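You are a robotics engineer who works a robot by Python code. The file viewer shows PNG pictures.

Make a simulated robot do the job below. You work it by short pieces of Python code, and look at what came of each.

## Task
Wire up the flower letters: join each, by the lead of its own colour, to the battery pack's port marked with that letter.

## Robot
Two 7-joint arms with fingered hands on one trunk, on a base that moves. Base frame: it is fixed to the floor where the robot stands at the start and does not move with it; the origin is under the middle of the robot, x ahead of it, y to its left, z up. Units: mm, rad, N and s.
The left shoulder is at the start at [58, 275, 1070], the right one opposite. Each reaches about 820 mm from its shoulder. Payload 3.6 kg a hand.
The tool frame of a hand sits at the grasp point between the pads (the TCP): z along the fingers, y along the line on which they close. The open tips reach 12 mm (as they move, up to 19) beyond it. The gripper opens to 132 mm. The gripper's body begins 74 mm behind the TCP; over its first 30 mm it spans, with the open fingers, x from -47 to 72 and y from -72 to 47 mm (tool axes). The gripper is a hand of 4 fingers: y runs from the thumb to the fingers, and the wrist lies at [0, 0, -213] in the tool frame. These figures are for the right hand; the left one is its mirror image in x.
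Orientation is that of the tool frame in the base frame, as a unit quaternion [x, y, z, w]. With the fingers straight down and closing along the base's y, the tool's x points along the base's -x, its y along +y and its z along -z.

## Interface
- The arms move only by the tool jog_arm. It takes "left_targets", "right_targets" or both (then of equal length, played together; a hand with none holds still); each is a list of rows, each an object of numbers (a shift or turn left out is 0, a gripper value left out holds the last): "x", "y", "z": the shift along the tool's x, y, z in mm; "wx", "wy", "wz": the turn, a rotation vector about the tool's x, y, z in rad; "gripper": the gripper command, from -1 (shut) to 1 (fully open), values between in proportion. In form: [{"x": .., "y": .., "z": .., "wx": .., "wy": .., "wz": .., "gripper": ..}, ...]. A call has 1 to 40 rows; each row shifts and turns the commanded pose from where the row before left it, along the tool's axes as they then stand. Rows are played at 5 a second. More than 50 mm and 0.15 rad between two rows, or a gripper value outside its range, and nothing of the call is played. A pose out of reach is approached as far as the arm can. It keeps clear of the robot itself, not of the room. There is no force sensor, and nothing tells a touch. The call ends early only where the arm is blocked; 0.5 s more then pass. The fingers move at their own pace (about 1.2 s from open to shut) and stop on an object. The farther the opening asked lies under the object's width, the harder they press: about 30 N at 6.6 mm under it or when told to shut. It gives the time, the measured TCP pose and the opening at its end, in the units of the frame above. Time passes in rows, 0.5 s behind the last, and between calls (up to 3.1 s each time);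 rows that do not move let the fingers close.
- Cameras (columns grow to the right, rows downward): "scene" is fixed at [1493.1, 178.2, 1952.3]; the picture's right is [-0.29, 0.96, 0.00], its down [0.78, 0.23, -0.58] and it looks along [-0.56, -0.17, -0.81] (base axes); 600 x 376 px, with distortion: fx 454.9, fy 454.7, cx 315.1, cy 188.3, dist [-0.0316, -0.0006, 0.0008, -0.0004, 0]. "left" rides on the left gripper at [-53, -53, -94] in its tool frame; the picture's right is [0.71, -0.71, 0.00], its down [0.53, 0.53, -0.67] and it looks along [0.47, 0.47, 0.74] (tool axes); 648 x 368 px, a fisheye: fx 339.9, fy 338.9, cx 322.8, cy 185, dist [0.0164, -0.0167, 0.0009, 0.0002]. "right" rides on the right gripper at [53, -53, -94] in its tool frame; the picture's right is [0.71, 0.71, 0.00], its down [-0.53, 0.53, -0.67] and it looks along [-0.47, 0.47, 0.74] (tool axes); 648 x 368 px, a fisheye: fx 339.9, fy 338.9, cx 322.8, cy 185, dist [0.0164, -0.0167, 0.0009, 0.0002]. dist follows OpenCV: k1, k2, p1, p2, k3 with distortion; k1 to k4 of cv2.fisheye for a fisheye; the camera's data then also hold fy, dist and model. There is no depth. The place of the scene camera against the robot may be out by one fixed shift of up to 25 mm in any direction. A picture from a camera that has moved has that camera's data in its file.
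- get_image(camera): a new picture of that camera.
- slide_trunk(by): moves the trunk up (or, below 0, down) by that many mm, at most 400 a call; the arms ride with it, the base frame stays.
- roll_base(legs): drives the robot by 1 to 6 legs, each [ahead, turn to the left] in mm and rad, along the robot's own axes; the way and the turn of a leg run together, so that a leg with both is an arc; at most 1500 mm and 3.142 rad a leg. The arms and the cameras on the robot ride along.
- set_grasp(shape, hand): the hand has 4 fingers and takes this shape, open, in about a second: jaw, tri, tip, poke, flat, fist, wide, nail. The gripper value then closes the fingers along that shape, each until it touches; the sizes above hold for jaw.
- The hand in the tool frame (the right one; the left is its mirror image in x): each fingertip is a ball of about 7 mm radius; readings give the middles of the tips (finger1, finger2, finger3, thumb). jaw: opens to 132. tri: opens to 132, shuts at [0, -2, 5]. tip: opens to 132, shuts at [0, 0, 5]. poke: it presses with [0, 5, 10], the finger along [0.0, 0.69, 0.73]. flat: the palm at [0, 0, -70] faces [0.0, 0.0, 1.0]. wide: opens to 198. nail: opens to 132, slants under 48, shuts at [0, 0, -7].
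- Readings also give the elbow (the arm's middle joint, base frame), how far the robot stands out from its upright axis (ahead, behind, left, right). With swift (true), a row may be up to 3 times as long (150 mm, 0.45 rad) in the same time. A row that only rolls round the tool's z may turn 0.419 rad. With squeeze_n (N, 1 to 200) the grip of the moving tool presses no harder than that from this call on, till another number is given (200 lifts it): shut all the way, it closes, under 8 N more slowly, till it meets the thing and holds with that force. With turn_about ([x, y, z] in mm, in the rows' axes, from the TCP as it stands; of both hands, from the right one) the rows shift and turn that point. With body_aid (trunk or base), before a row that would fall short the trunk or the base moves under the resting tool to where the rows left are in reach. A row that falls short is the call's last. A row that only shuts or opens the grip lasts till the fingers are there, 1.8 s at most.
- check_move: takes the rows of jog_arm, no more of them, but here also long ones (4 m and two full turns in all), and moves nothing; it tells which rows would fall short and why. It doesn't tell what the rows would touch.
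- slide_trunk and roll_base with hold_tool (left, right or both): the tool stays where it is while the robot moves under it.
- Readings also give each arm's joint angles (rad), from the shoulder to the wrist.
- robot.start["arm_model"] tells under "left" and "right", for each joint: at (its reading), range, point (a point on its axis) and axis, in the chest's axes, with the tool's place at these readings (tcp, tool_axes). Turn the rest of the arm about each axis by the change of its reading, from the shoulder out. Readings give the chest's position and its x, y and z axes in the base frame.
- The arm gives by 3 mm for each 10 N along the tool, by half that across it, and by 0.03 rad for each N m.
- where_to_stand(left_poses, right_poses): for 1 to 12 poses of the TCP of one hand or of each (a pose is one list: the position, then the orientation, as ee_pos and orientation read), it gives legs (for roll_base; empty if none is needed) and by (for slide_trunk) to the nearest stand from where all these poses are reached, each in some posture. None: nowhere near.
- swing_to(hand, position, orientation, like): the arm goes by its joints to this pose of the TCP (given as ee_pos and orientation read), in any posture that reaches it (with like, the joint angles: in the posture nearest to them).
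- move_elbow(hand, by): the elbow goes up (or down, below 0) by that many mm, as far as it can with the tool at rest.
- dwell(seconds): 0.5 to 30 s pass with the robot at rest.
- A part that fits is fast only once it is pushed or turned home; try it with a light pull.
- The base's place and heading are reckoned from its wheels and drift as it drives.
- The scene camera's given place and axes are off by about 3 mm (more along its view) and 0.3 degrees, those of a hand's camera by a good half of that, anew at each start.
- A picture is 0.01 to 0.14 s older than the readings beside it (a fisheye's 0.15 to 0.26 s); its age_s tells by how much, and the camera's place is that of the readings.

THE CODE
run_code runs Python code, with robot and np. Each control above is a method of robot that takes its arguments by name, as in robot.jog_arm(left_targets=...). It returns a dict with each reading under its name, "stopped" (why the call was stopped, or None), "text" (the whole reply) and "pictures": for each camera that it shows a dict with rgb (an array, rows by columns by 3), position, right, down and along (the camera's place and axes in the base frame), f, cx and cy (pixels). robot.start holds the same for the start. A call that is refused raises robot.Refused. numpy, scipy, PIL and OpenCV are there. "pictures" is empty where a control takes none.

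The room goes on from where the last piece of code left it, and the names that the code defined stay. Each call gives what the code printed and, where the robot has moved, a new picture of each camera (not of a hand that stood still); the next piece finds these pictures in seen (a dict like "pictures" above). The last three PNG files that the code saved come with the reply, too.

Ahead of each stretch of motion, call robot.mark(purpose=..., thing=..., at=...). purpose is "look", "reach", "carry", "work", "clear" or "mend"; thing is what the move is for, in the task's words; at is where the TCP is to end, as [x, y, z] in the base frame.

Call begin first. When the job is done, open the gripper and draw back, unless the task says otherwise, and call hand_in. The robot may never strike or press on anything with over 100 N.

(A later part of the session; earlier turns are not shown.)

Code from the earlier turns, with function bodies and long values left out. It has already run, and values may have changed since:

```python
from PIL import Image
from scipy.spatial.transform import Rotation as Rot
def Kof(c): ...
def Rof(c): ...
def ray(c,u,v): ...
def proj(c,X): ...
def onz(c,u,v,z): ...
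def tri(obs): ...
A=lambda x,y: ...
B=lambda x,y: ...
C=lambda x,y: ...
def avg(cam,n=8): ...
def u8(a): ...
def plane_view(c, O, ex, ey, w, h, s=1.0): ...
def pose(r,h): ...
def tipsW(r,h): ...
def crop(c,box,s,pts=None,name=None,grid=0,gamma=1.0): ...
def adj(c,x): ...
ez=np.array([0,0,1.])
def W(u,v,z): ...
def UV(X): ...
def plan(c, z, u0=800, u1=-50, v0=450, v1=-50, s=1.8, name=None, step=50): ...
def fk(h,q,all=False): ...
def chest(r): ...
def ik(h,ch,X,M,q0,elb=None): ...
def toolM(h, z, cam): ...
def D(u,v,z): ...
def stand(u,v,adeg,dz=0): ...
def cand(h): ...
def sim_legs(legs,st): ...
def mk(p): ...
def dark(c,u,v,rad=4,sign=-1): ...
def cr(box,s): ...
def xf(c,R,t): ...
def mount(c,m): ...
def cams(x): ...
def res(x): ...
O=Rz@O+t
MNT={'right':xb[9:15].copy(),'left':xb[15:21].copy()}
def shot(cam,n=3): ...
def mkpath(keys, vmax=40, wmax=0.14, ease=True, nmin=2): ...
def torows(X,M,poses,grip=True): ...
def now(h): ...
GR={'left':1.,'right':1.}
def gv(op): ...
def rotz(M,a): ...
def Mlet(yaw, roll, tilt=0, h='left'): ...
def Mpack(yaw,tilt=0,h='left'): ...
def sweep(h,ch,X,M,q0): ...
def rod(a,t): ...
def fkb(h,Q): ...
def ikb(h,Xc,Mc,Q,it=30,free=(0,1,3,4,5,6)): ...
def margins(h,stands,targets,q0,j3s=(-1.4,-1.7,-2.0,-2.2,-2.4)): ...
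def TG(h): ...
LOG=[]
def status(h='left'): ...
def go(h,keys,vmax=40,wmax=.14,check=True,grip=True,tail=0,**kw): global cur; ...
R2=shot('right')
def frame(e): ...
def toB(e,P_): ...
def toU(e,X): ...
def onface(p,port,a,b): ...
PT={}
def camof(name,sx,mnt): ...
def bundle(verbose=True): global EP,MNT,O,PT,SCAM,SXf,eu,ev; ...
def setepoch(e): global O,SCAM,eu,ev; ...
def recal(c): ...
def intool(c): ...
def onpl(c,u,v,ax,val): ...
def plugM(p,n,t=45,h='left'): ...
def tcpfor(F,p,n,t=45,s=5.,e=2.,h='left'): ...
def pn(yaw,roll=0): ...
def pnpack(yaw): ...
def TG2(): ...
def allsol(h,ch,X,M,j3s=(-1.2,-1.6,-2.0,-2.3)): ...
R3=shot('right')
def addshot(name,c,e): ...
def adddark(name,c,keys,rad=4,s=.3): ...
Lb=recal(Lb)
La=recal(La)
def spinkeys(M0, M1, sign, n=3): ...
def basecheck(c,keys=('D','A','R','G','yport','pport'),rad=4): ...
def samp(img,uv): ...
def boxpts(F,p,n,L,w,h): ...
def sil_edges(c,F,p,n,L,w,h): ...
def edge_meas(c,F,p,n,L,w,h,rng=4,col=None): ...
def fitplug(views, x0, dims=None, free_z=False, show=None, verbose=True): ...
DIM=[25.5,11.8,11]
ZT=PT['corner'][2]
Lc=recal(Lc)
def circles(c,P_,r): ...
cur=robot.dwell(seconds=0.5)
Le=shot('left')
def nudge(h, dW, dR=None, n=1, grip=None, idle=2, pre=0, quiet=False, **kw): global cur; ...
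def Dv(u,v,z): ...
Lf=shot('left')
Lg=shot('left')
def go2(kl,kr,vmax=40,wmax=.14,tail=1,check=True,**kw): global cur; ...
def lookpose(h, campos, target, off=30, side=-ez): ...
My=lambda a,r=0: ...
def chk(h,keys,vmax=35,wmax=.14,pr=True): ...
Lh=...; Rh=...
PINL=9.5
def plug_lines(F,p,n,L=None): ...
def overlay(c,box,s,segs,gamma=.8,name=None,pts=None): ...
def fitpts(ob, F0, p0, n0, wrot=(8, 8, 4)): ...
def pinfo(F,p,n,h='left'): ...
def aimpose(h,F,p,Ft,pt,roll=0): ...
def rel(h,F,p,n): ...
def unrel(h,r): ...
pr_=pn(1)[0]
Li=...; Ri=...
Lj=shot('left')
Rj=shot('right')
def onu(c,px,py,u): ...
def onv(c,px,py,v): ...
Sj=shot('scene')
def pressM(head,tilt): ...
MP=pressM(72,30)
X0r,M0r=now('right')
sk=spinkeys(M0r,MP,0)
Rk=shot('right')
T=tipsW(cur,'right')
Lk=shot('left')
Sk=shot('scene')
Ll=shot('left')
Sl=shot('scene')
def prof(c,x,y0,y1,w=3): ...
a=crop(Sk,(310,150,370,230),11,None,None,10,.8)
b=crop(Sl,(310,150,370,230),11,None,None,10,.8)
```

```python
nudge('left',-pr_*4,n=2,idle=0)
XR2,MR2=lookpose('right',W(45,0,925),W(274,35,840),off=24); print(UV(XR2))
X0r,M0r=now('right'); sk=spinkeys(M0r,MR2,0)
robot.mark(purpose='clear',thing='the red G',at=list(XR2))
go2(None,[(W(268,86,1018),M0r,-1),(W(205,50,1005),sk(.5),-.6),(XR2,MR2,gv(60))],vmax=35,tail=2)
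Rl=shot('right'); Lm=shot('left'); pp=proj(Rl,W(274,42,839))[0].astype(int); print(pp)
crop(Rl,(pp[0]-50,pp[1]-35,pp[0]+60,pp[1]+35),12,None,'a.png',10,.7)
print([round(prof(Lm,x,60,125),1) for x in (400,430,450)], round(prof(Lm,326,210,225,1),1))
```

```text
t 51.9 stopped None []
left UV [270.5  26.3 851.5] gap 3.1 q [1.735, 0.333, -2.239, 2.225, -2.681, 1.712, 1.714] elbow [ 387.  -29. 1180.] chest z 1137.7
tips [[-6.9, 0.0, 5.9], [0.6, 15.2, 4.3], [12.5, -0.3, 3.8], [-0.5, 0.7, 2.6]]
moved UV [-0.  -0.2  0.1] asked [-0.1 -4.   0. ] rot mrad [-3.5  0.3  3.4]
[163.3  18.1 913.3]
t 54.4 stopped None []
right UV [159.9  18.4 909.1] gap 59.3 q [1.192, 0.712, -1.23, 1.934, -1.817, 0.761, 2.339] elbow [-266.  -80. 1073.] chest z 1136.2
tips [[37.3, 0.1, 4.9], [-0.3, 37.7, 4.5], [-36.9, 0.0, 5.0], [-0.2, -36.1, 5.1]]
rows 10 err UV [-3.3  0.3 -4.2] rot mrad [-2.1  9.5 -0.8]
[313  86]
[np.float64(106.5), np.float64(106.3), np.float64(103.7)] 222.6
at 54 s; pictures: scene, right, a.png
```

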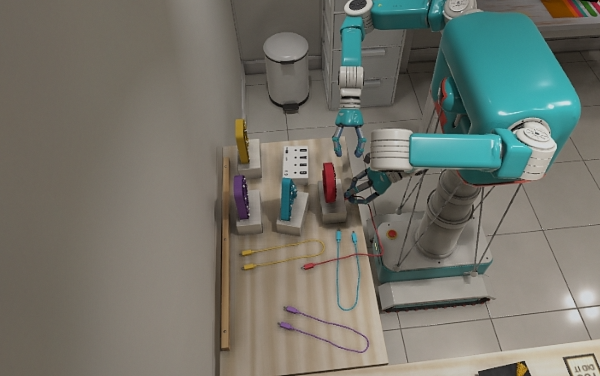

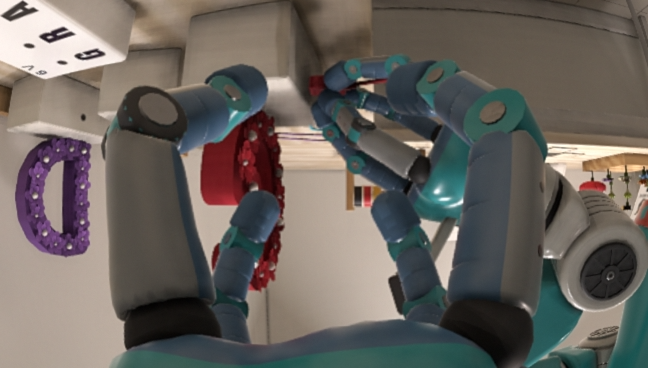

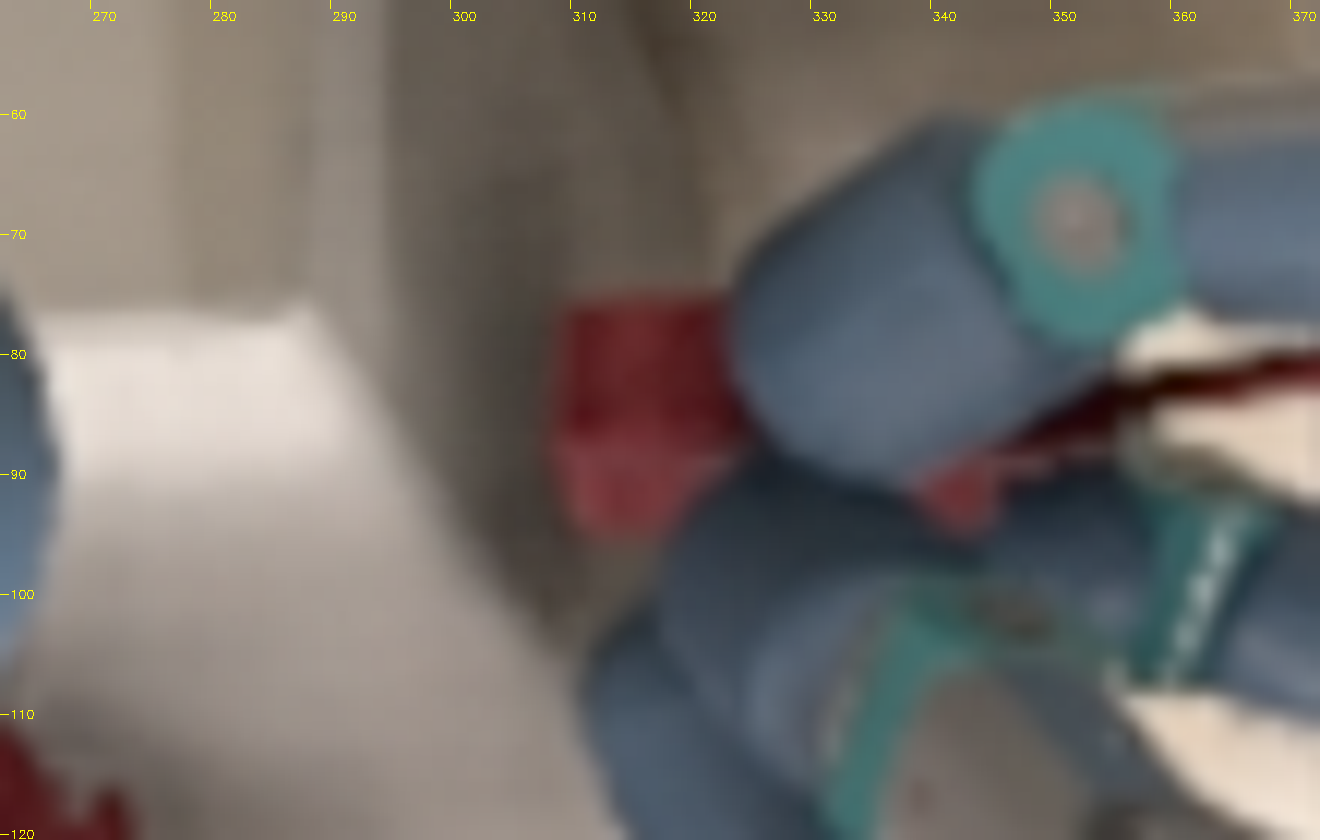

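```python
robot.mark(purpose='work',thing='the red plug in the red G, light pull',at=list(now('left')[0]-4*pr_))
nudge('left',-pr_*5,n=3,idle=2)
Rm=shot('right'); Ln=shot('left')
bx=(pp[0]-50,pp[1]-30,pp[0]+60,pp[1]+25)
Image.fromarray(np.vstack([crop(Rl,bx,11,None,None,10,.7),crop(Rm,bx,11,None,None,10,.7)])).save('a.png')
print([round(prof(Ln,x,60,125),1) for x in (400,430,450)], round(prof(Ln,326,210,225,1),1))
```

```text
t 55.8 stopped None []
left UV [271.4  24.9 852.2] gap 3.4 q [1.737, 0.33, -2.234, 2.234, -2.677, 1.73, 1.717] elbow [ 386.  -28. 1179.] chest z 1137.8
tips [[-6.9, 0.0, 5.9], [0.6, 15.2, 4.3], [12.5, -0.3, 3.8], [-0.5, 0.7, 2.6]]
moved UV [ 0.5 -2.1  0.4] asked [-0.1 -5.   0. ] rot mrad [-2.9 -1.9 -0.4]
[np.float64(106.6), np.float64(103.3), np.float64(101.4)] 222.5
at 56 s; pictures: scene, a.png
```

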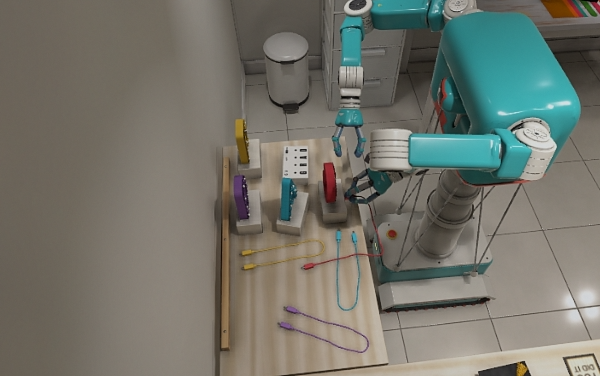

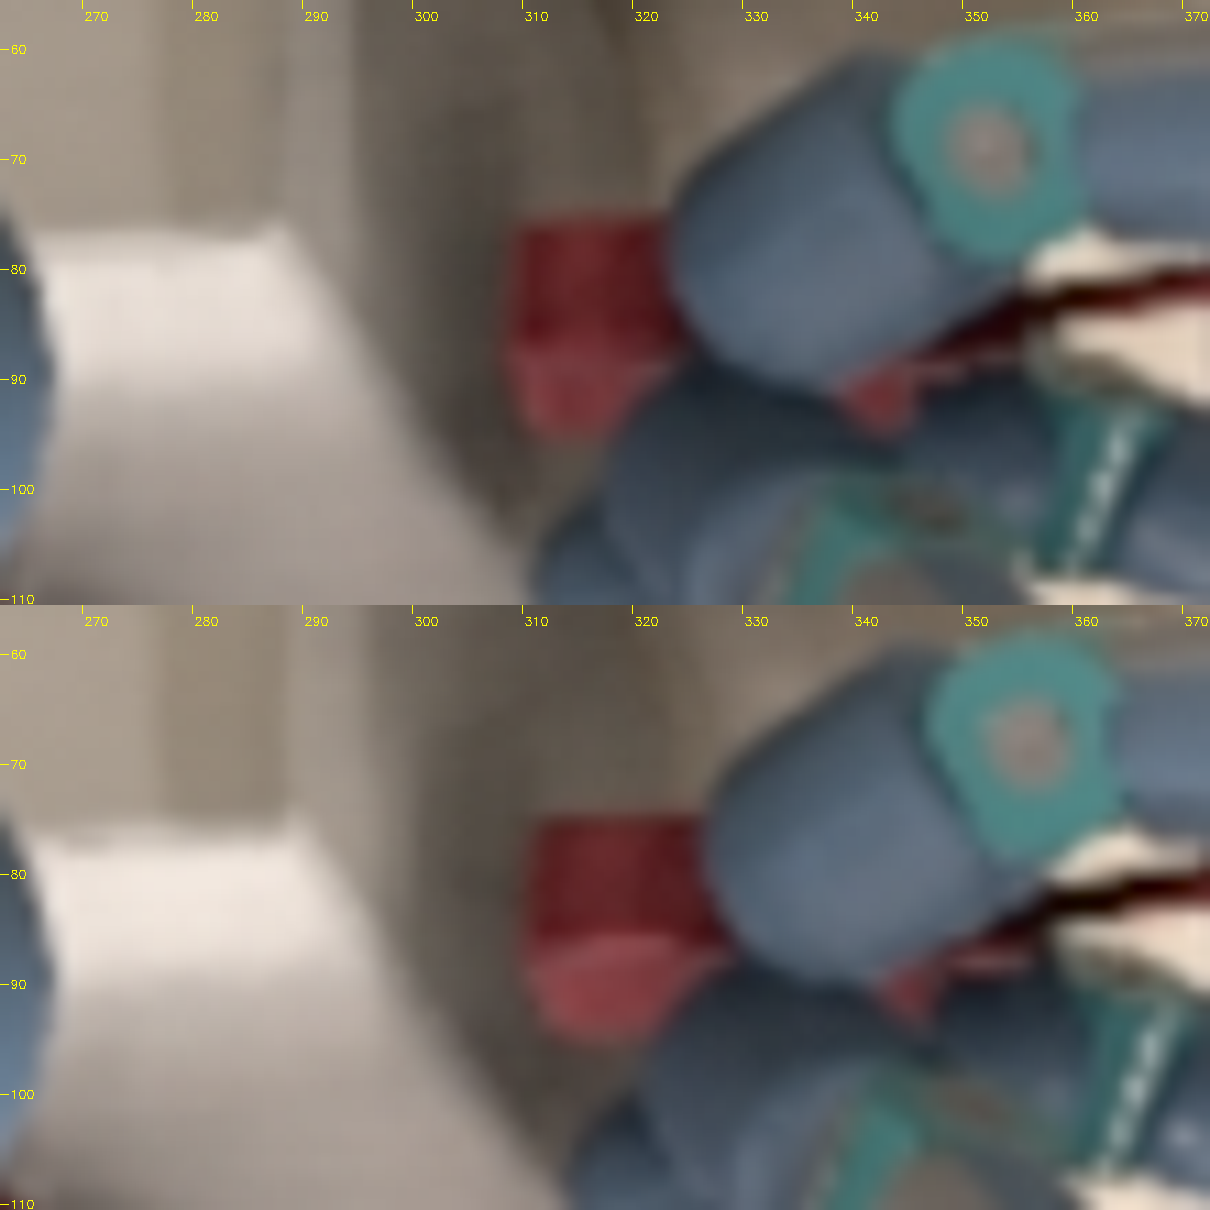

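```python
CMD={h:now(h) for h in ('left','right')}
CMD['left']=(CMD['left'][0]-2*pr_,CMD['left'][1])
def play(rows,check=True,**kw):
    global cur
    n=max(len(v) for v in rows.values())
    for h in rows: rows[h]=rows[h]+[dict(x=0.)]*(n-len(rows[h]))
    if check:
        o=robot.check_move(**{h+'_targets':[{k:v for k,v in r.items() if k!='gripper'} or dict(x=0.) for r in v[:40]] for h,v in rows.items()})
        if 'every row is in reach' not in o['text']: print('NOT MOVED:',o['text'].split('\n')[0]); return False
        if check=='only': print('ok',n); return True
    for i in range(0,n,40):
        cur=robot.jog_arm(**{h+'_targets':v[i:i+40] for h,v in rows.items()},**kw); LOG.append({k:v for k,v in cur.items() if k!='pictures'})
        if cur['stopped'] or any('short' in k for k in cur): print('STOPPED',cur['text']); CMD.update({h:now(h) for h in rows}); return False
    for h,v in rows.items():
        X,M=CMD[h]
        for r in v:
            X=X+M@np.array([r.get(k,0) for k in 'xyz']); M=M@Rot.from_rotvec([r.get(k,0) for k in ('wx','wy','wz')]).as_matrix()
            if 'gripper' in r: GR[h]=r['gripper']
        CMD[h]=(X,M); Xm,Mm=now(h)
        print('t',cur['time'],h,'UV',UV(Xm),'meas-cmd',UV(O+Xm-X),'mrad',1e3*Rot.from_matrix(Mm@M.T).as_rotvec(),'gap',cur[h+'_finger_gap'],'q',cur[h+'_joint angles'],'elb',UV(cur[h+'_elbow']).round())
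    return True
def seg(h,keys,start=None,vmax=35,wmax=.14,nmin=2,grips=None):
    X,M=start or CMD[h]; rows=torows(X,M,mkpath([(X,M,0)]+[(k[0],k[1],0) for k in keys],vmax,wmax,nmin=nmin),False)
    for i,g in (grips or {}).items(): rows[i]['gripper']=float(g)
    return rows
IDLE=lambda n:[dict(x=0.) for i in range(n)]
def shift(h,dW,n=1,M=None):
    M=CMD[h][1] if M is None else M; d=M.T@np.array(dW,float)/n; return [dict(x=float(d[0]),y=float(d[1]),z=float(d[2])) for i in range(n)]
def sceneplug(S,a,b):
    pa=UV(onz(S,*a,ZT+5.5)); pb=UV(onz(S,*b,ZT+5.5)); d=pa-pb; c=(pa+pb)/2; y=np.degrees(np.arctan2(d[0],d[1])); return c[:2]+d[:2]/np.linalg.norm(d[:2])*DIM[0]/2,y
Sm=shot('scene'); crop(Sm,(290,220,380,285),12,None,'a.png',10,.8)
```

```text
at 56 s; pictures: a.png
```

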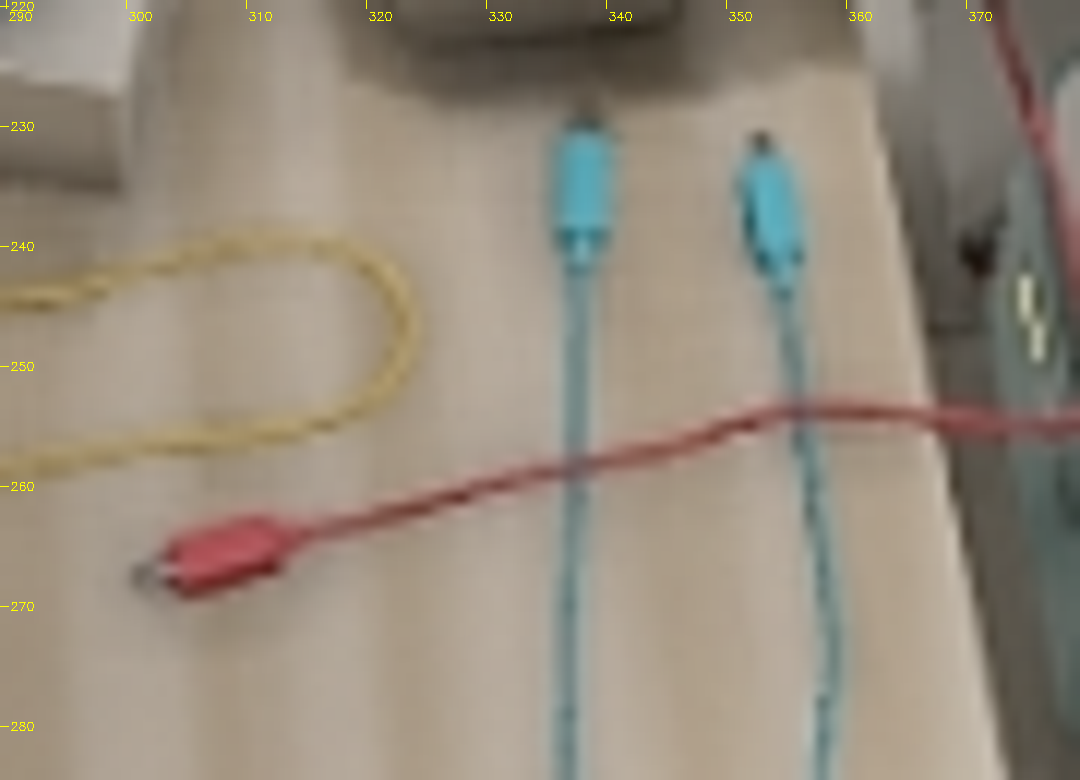

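```python
f,yw=sceneplug(Sm,(303.6,267.1),(312.6,264.8)); print(f,yw)
Xg,Mg=tcpfor(W(*f,ZT+5.5),*pn(yw),s=4.5,e=1.7); Xp=Xg-8*Mg[:,2]+24*ez
X0_,M0_=CMD['left']
robot.mark(purpose='clear',thing='the red plug in the red G',at=list(X0_+35*ez-8*pr_))
first=[dict(shift('left',1.5*pr_)[0],gripper=gv(36))]+IDLE(2); X1=X0_+1.5*pr_
kl=[(X1+30*ez-8*pr_,M0_),(W(335,15,888),My(0,-14)),(W(400,50,895),My(3,-14)),(W(445,115,880),My(yw,-6)),(Xp,Mg)]
XR3,MR3=lookpose('right',W(-105,215,935),W(140,176,852),off=25); print(UV(XR3))
X0r,M0r=CMD['right']; sk=spinkeys(M0r,MR3,0)
rl=first+seg('left',kl,(X1,M0_)); rr=IDLE(3)+seg('right',[(W(95,60,935),sk(.35)),(W(35,140,930),sk(.75)),(XR3,MR3)],nmin=len(rl)-3)
play(dict(left=rl+IDLE(2),right=rr),check='only')
```

```text
[468.9 180.8] 9.632666572331974
[ 13.3 196.2 924.7]
ok 16
at 56 s; pictures: scene
```

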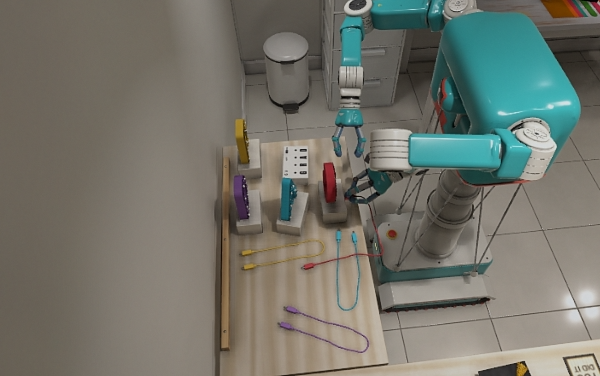

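```python
play(dict(left=rl[:5],right=rr[:5]),check=False)
robot.mark(purpose='reach',thing='the red lead\'s second plug',at=list(Xg))
play(dict(left=rl[5:]+IDLE(2),right=rr[5:]),check=False)
Lo=shot('left',2); Rn=shot('right',2); Sn=shot('scene',2)
y=fitplug([Lo],[*f,yw,ZT+5.5],show='a.png'); crop(Rn,(0,0,648,368),2.4,proj(Rn,[W(*PT[k]) for k in 'GRAD']+[W(*PT['yport'])]),'b.png',50); crop(Sn,(220,130,420,376),4,None,'c.png',20,.8)
```

```text
t 57.3 left UV [274.6  13.6 884. ] meas-cmd [-1.  -0.1  0.1] mrad [-2.7  1.5 -2.1] gap 35.4 q [1.799, 0.393, -2.171, 2.334, -2.599, 1.726, 1.691] elb [ 398.  -29. 1207.]
t 57.3 right UV [133.6  31.5 921.7] meas-cmd [ 0.3 -0.2 -1.6] mrad [2.4 2.  0.8] gap 59.3 q [1.203, 0.785, -1.211, 1.906, -1.634, 0.761, 2.143] elb [-287.  -86. 1088.]
t 59.7 left UV [465.6 161.3 849.1] meas-cmd [ 0.2  1.1 -0.9] mrad [-0.9  2.7  3.5] gap 35.7 q [1.614, 1.098, -2.135, 1.946, -2.714, 0.888, 1.295] elb [ 611.  -99. 1210.]
t 59.7 right UV [ 14.3 195.8 925.4] meas-cmd [ 1.  -0.4  0.7] mrad [-1.3 -2.5  5.9] gap 59.3 q [1.283, 0.56, -1.009, 0.757, -1.044, 1.386, 0.908] elb [-219.  -57. 1090.]
fit [469.4 180.2  11.5 805.9] rms px 0.22 [41]
at 60 s; pictures: scene, right, left, a.png, b.png, c.png
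```

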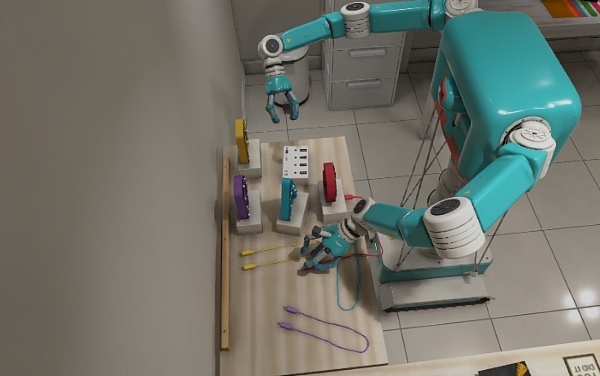

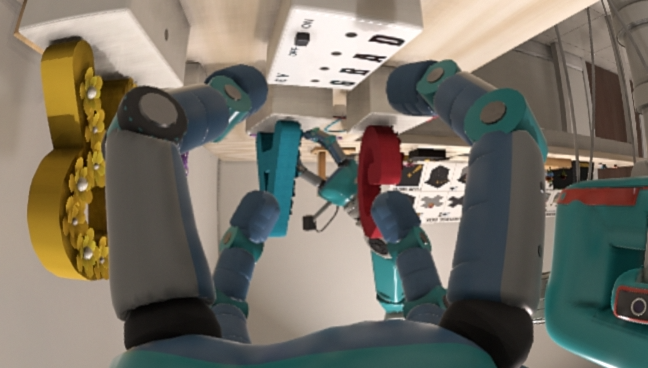

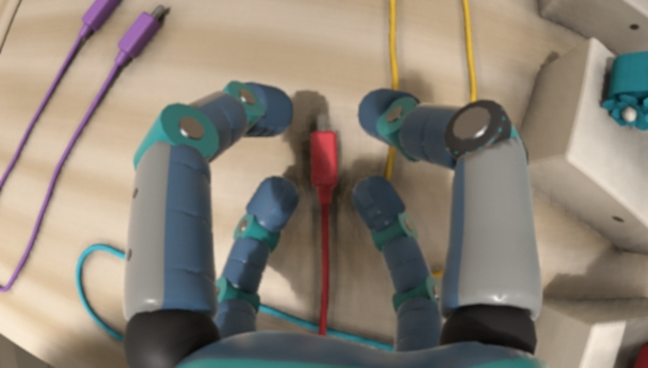

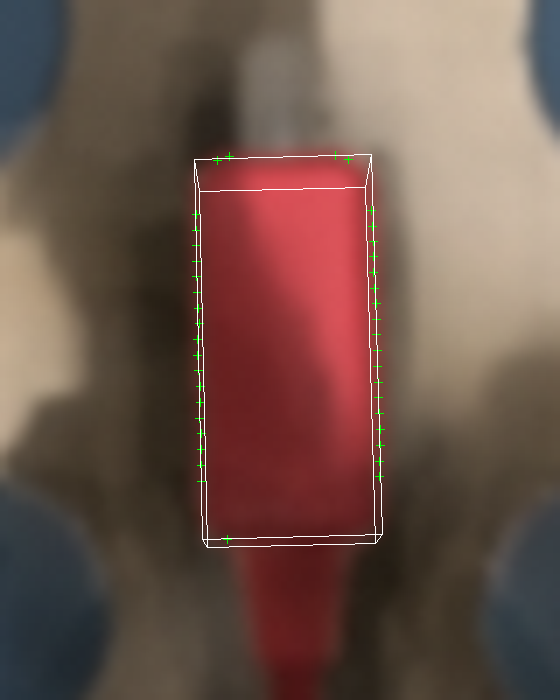

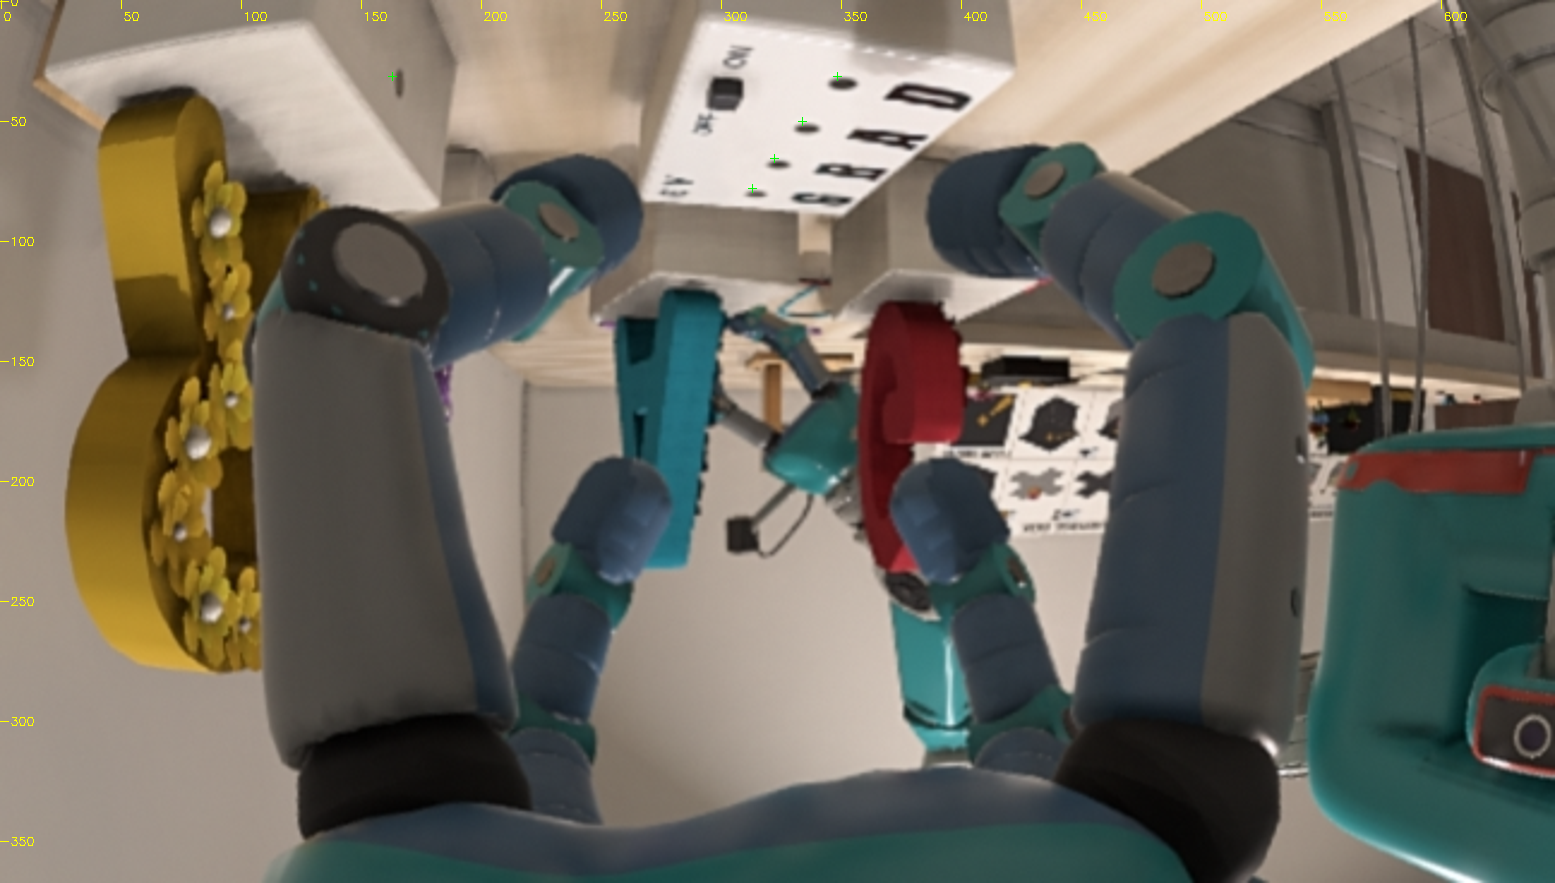

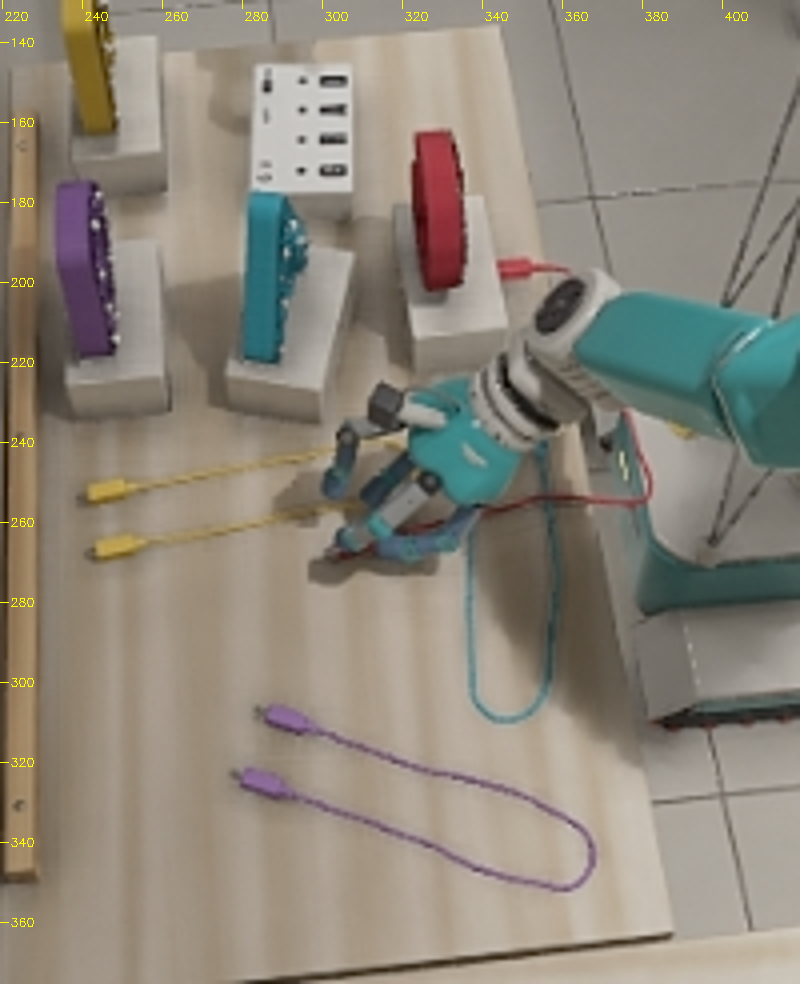

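```python
def nominal(shots):
    ps=[];Rs=[]
    for c in shots:
        p,R=pose(c['state'],c['cam']); R=R.as_matrix(); ps.append(R.T@(c['raw']['position']-p)); Rs.append(R.T@Rof(c['raw']))
    Rm_=Rot.from_matrix(Rs).mean(); print(np.mean(ps,0),np.std(ps,0),(1e3*(Rm_.inv()*Rot.from_matrix(Rs)).as_rotvec()).std(0),Rm_.as_matrix().T.round(3).tolist())
    return np.mean(ps,0),Rm_.as_matrix()
NOM={'left':nominal([La,Lb,Lc,Le,Lf,Lg,Lh,Li,Lj,Lk,Ll,Lm,Ln,Lo]),'right':nominal([R2,R3,Rh,Ri,Rj,Rl,Rm,Rn])}
def camat(c,X,M):
    # the camera of picture c, placed by a tool pose
    h=c['cam']; d=dict(c['raw']); d['position']=X+M@NOM[h][0]; d['right'],d['down'],d['along']=(M@NOM[h][1]).T
    d=mount(d,MNT[h]); d.update(rgb=c['rgb'],raw=c['raw'],cam=h,state=c['state']); return d
Lt=camat(Lo,np.zeros(3),np.eye(3)); r_=24.9
tp=np.array([[-r_,0,5],[0,r_,5],[r_,0,5],[0,-r_,5]])
crop(Lo,(230,70,420,250),6,circles(Lt,tp,7.3),'a.png',20,.7)
y=fitplug([camat(Lo,*CMD['left'])],[*f,yw,ZT+5.5])
```

```text
[-53.  -53.2 -94.3] [1.  0.9 1. ] [0.9 1.1 1.1] [[0.707, -0.708, 0.001], [0.527, 0.525, -0.668], [0.473, 0.473, 0.744]]
[ 53.9 -52.9 -93.8] [0.4 0.3 0.8] [1.2 1.  0.9] [[0.707, 0.707, 0.001], [-0.525, 0.526, -0.669], [-0.474, 0.473, 0.743]]
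fit [470.1 180.   11.4 805.9] rms px 0.2 [41]
at 60 s; pictures: a.png
```

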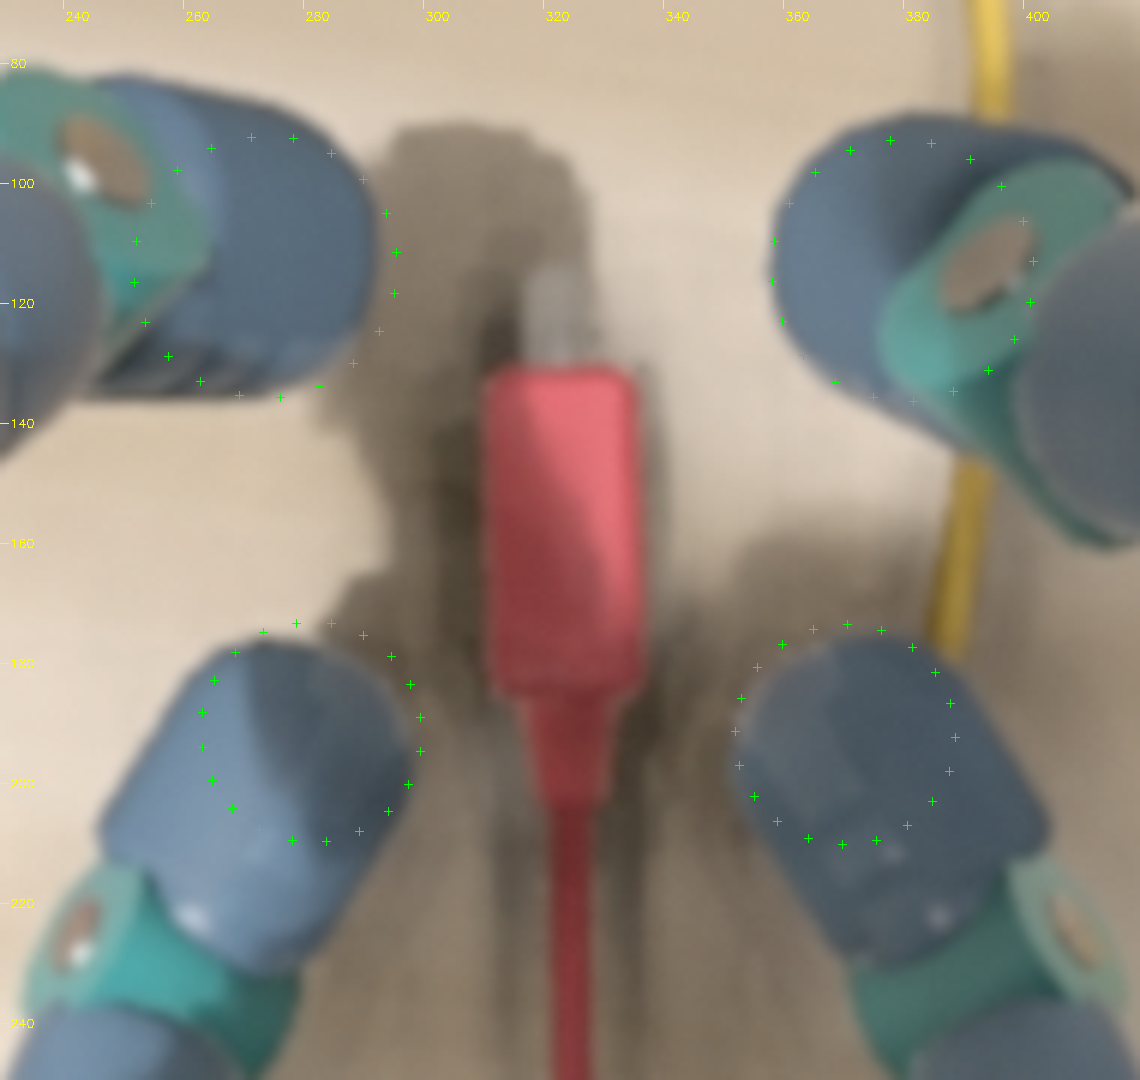

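```python
def grasp(y,s=4.5,e=1.7,t=45,sq=15,roll=0):
    Xg,Mg=tcpfor(W(y[0],y[1],y[3]),*pn(y[2],roll),t=t,s=s,e=e); l=np.cross(ez,pn(y[2])[0]); Xg=Xg-0.4*l
    X1=Xg+3.5*ez
    rows=seg('left',[(X1+12*ez,Mg),(X1,Mg)],vmax=7)+[dict(gripper=gv(29))]+shift('left',-3.5*ez,1,Mg)+IDLE(1)+[dict(gripper=-1.)]+IDLE(1)
    return play(dict(left=rows),squeeze_n=sq)
grasp(y); print(cur['left_fingertips']); Lp=shot('left',1)
robot.mark(purpose='carry',thing='the red lead\'s second plug, to the pack\'s port G',at=list(W(160,165,870)))
play(dict(left=shift('left',Dv(-1,-4,20),3)+IDLE(1))); print(cur['left_fingertips']); Lq=shot('left',1)
a=crop(Lp,(260,80,390,260),5.5,None,None,20,.6); b=crop(Lq,(260,80,390,260),5.5,None,None,20,.6)
Image.fromarray(np.hstack([a,b])).save('a.png')
```

```text
t 63.9 left UV [465.7 165.2 819.6] meas-cmd [-0.9  0.1 -0.8] mrad [-0.9  1.8 -2.7] gap 0.0 q [1.532, 1.042, -2.108, 1.871, -2.749, 0.899, 1.332] elb [ 602.  -89. 1185.]
[[-6.5, 0.4, 8.0], [-0.9, 15.8, 5.7], [13.8, 0.2, 4.9], [0.5, -2.8, 7.1]]
t 65.1 left UV [465.2 162.2 840.6] meas-cmd [-0.4  1.1  0.2] mrad [ 3.1  4.4 -0.3] gap 0.0 q [1.592, 1.075, -2.126, 1.925, -2.71, 0.908, 1.314] elb [ 609.  -92. 1200.]
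[[-6.5, 0.4, 8.0], [0.4, 14.8, 5.0], [12.1, 0.4, 3.3], [0.4, -0.8, 4.4]]
at 65 s; pictures: scene, left, a.png
```

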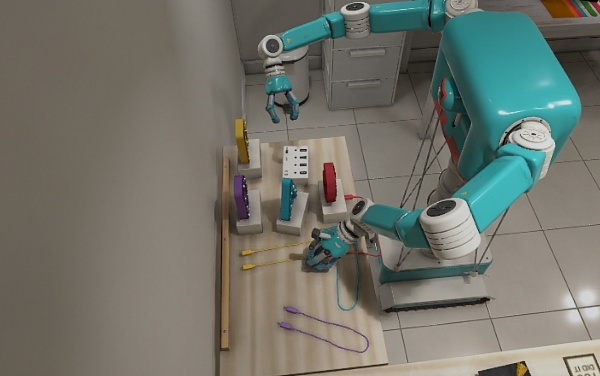

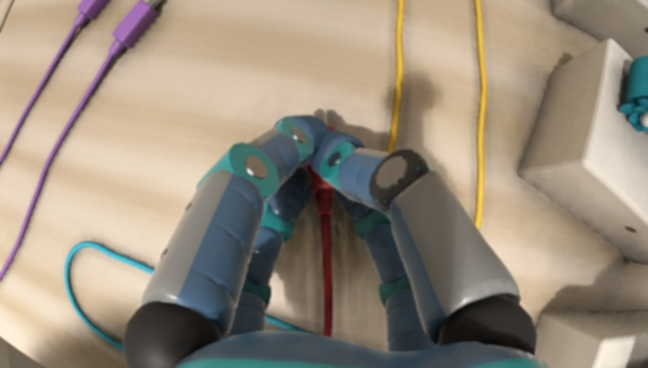

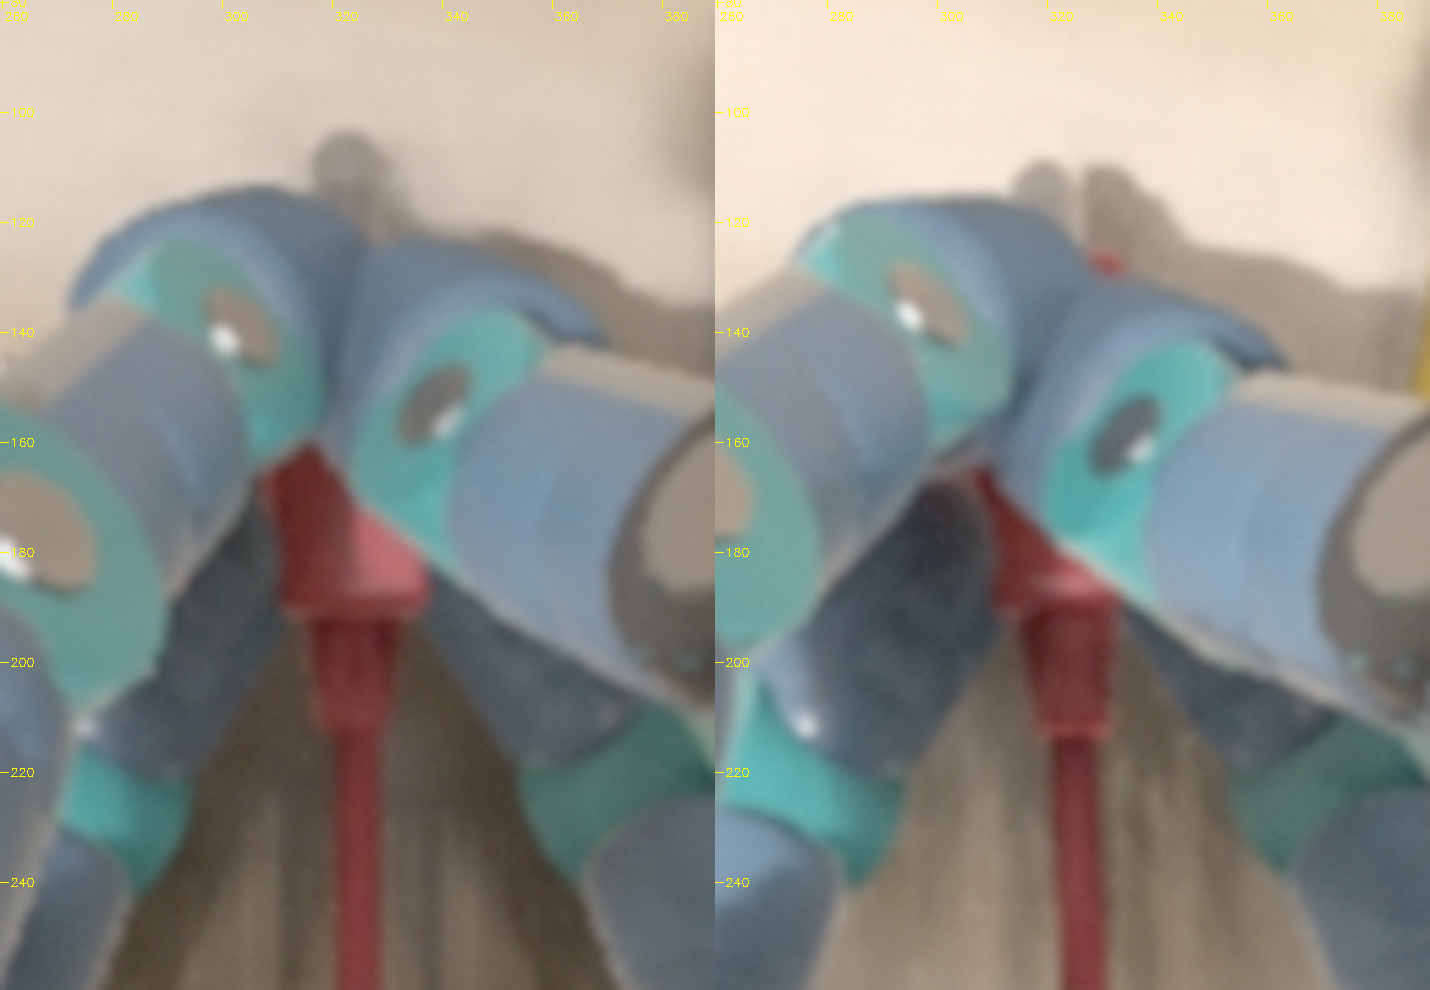

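```python
def upright(M,deg):
    ax=np.cross(M[:,2],-ez); return Rot.from_rotvec(ax/np.linalg.norm(ax)*np.radians(deg)).as_matrix()@M
def packpose(port,h,yaw=30,t=58):
    p,n=pnpack(yaw); M=plugM(p,n,t)[0]; return W(*port)+(h+PINL)*ez-M@np.array([1.5,2.5,24.]),M
Xe,Me=packpose(PT['G'],22); print(UV(Xe))
X0_,M0_=CMD['left']; sk=spinkeys(M0_,Me,+1)
kl=[(W(450,120,930),upright(sk(.1),12)),(W(395,45,1020),upright(sk(.33),22)),(W(290,20,1045),upright(sk(.6),15)),(W(190,70,1005),upright(sk(.85),4)),(Xe+Dv(-3,-12,35),Me),(Xe,Me)]
rows=seg('left',kl)+IDLE(2); play(dict(left=rows),check='only')
```

```text
[161.1 165.9 890.8]
ok 27
at 65 s; pictures: scene
```

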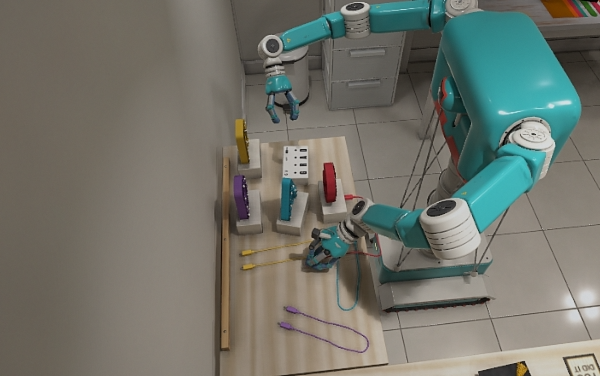

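```python
play(dict(left=rows[:18]),check=False); print(cur['left_fingertips'])
So=shot('scene',1); crop(So,(220,60,460,330),4.5,None,'a.png',20,.8)
```

```text
t 69.2 left UV [ 208.4   46.8 1020.1] meas-cmd [-0.7  0.4 -1.1] mrad [3.1 0.2 0.7] gap 0.0 q [2.236, 0.578, -1.883, 1.911, -1.452, 1.215, -1.096] elb [ 410.  -92. 1355.]
[[-6.5, 0.4, 8.0], [0.4, 14.8, 5.0], [13.4, -0.2, 5.3], [0.0, 0.6, 5.5]]
at 69 s; pictures: scene, left, a.png
```

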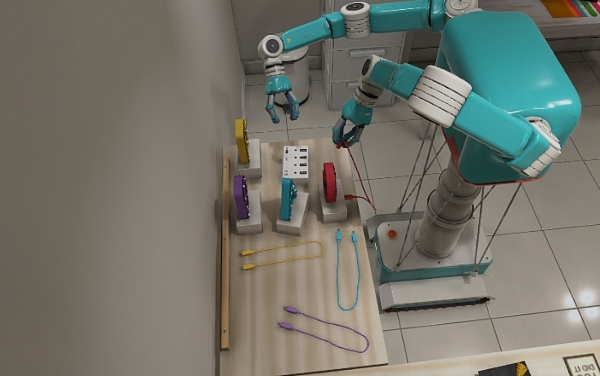

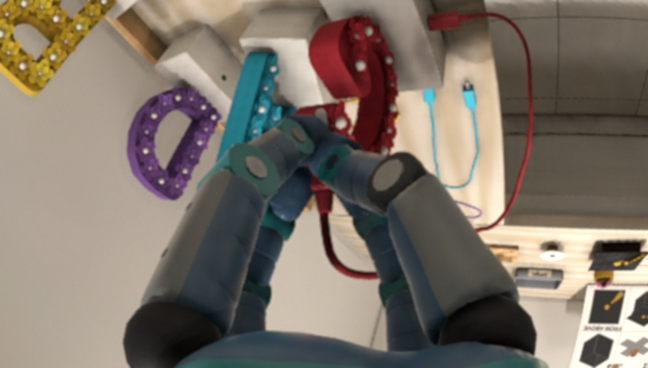

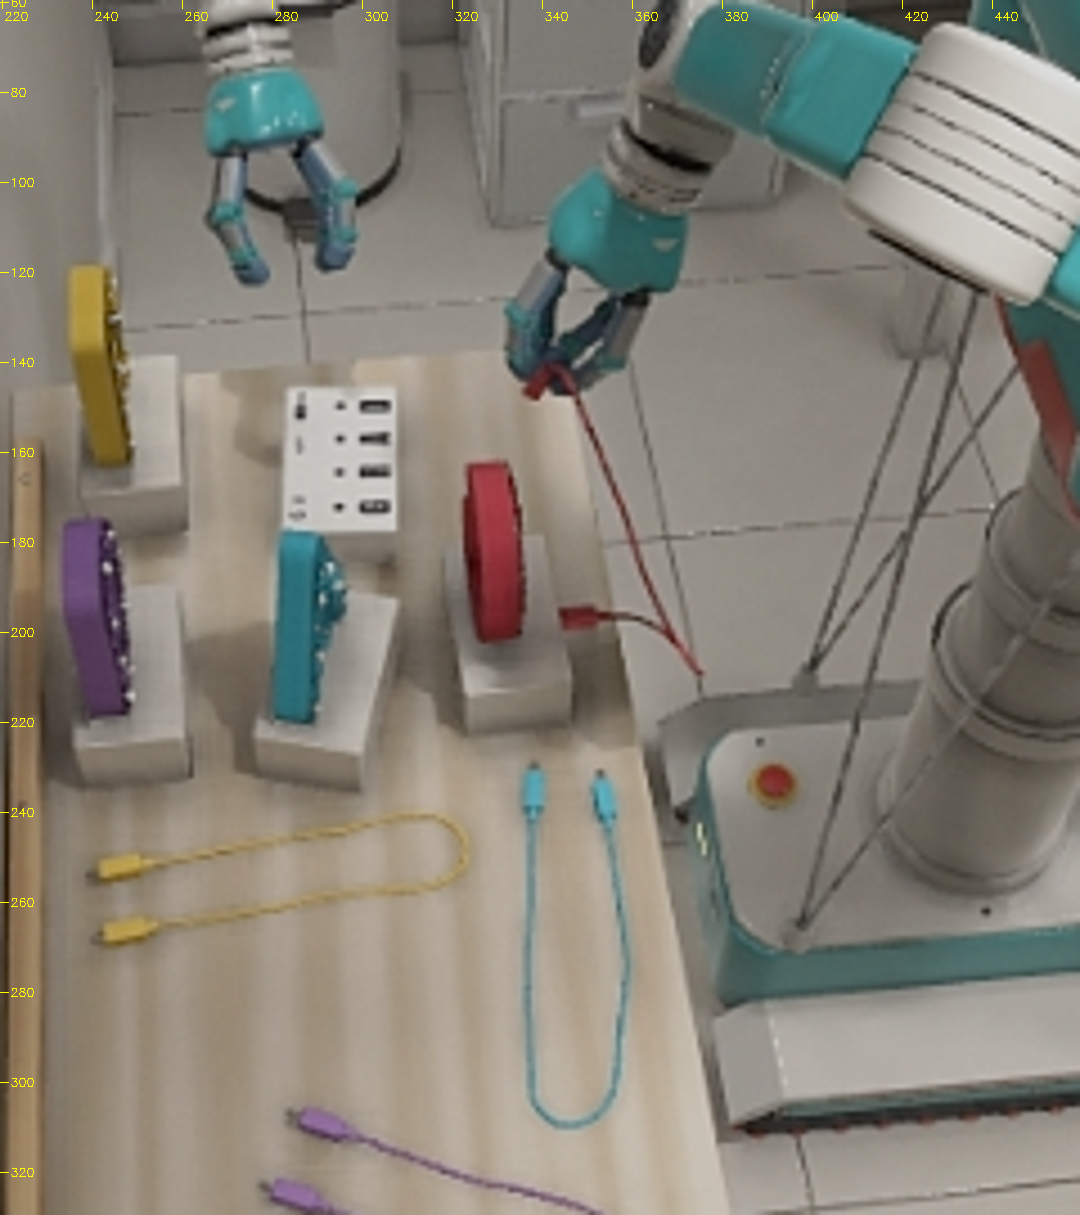

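```python
play(dict(left=rows[18:]),check=False); print(cur['left_fingertips'])
Lr=shot('left',2); Ro=shot('right',2); So=shot('scene',2)
crop(Lr,(200,20,450,260),4.5,None,'a.png',10,.8); crop(Ro,(260,20,400,160),8,None,'b.png',10,.8); crop(So,(220,60,460,330),4.5,None,'c.png',20,.8)
```

```text
t 71.8 left UV [161.  167.1 891.2] meas-cmd [-0.1  1.3  0.4] mrad [ 0.7  3.5 -0.8] gap 0.0 q [1.895, 0.194, -1.995, 1.243, -1.618, 1.147, -1.904] elb [ 325.  -48. 1222.]
[[-6.5, 0.4, 8.0], [0.4, 14.8, 5.0], [13.4, -0.2, 5.3], [0.0, 0.6, 5.5]]
at 72 s; pictures: scene, left, a.png, b.png, c.png
```

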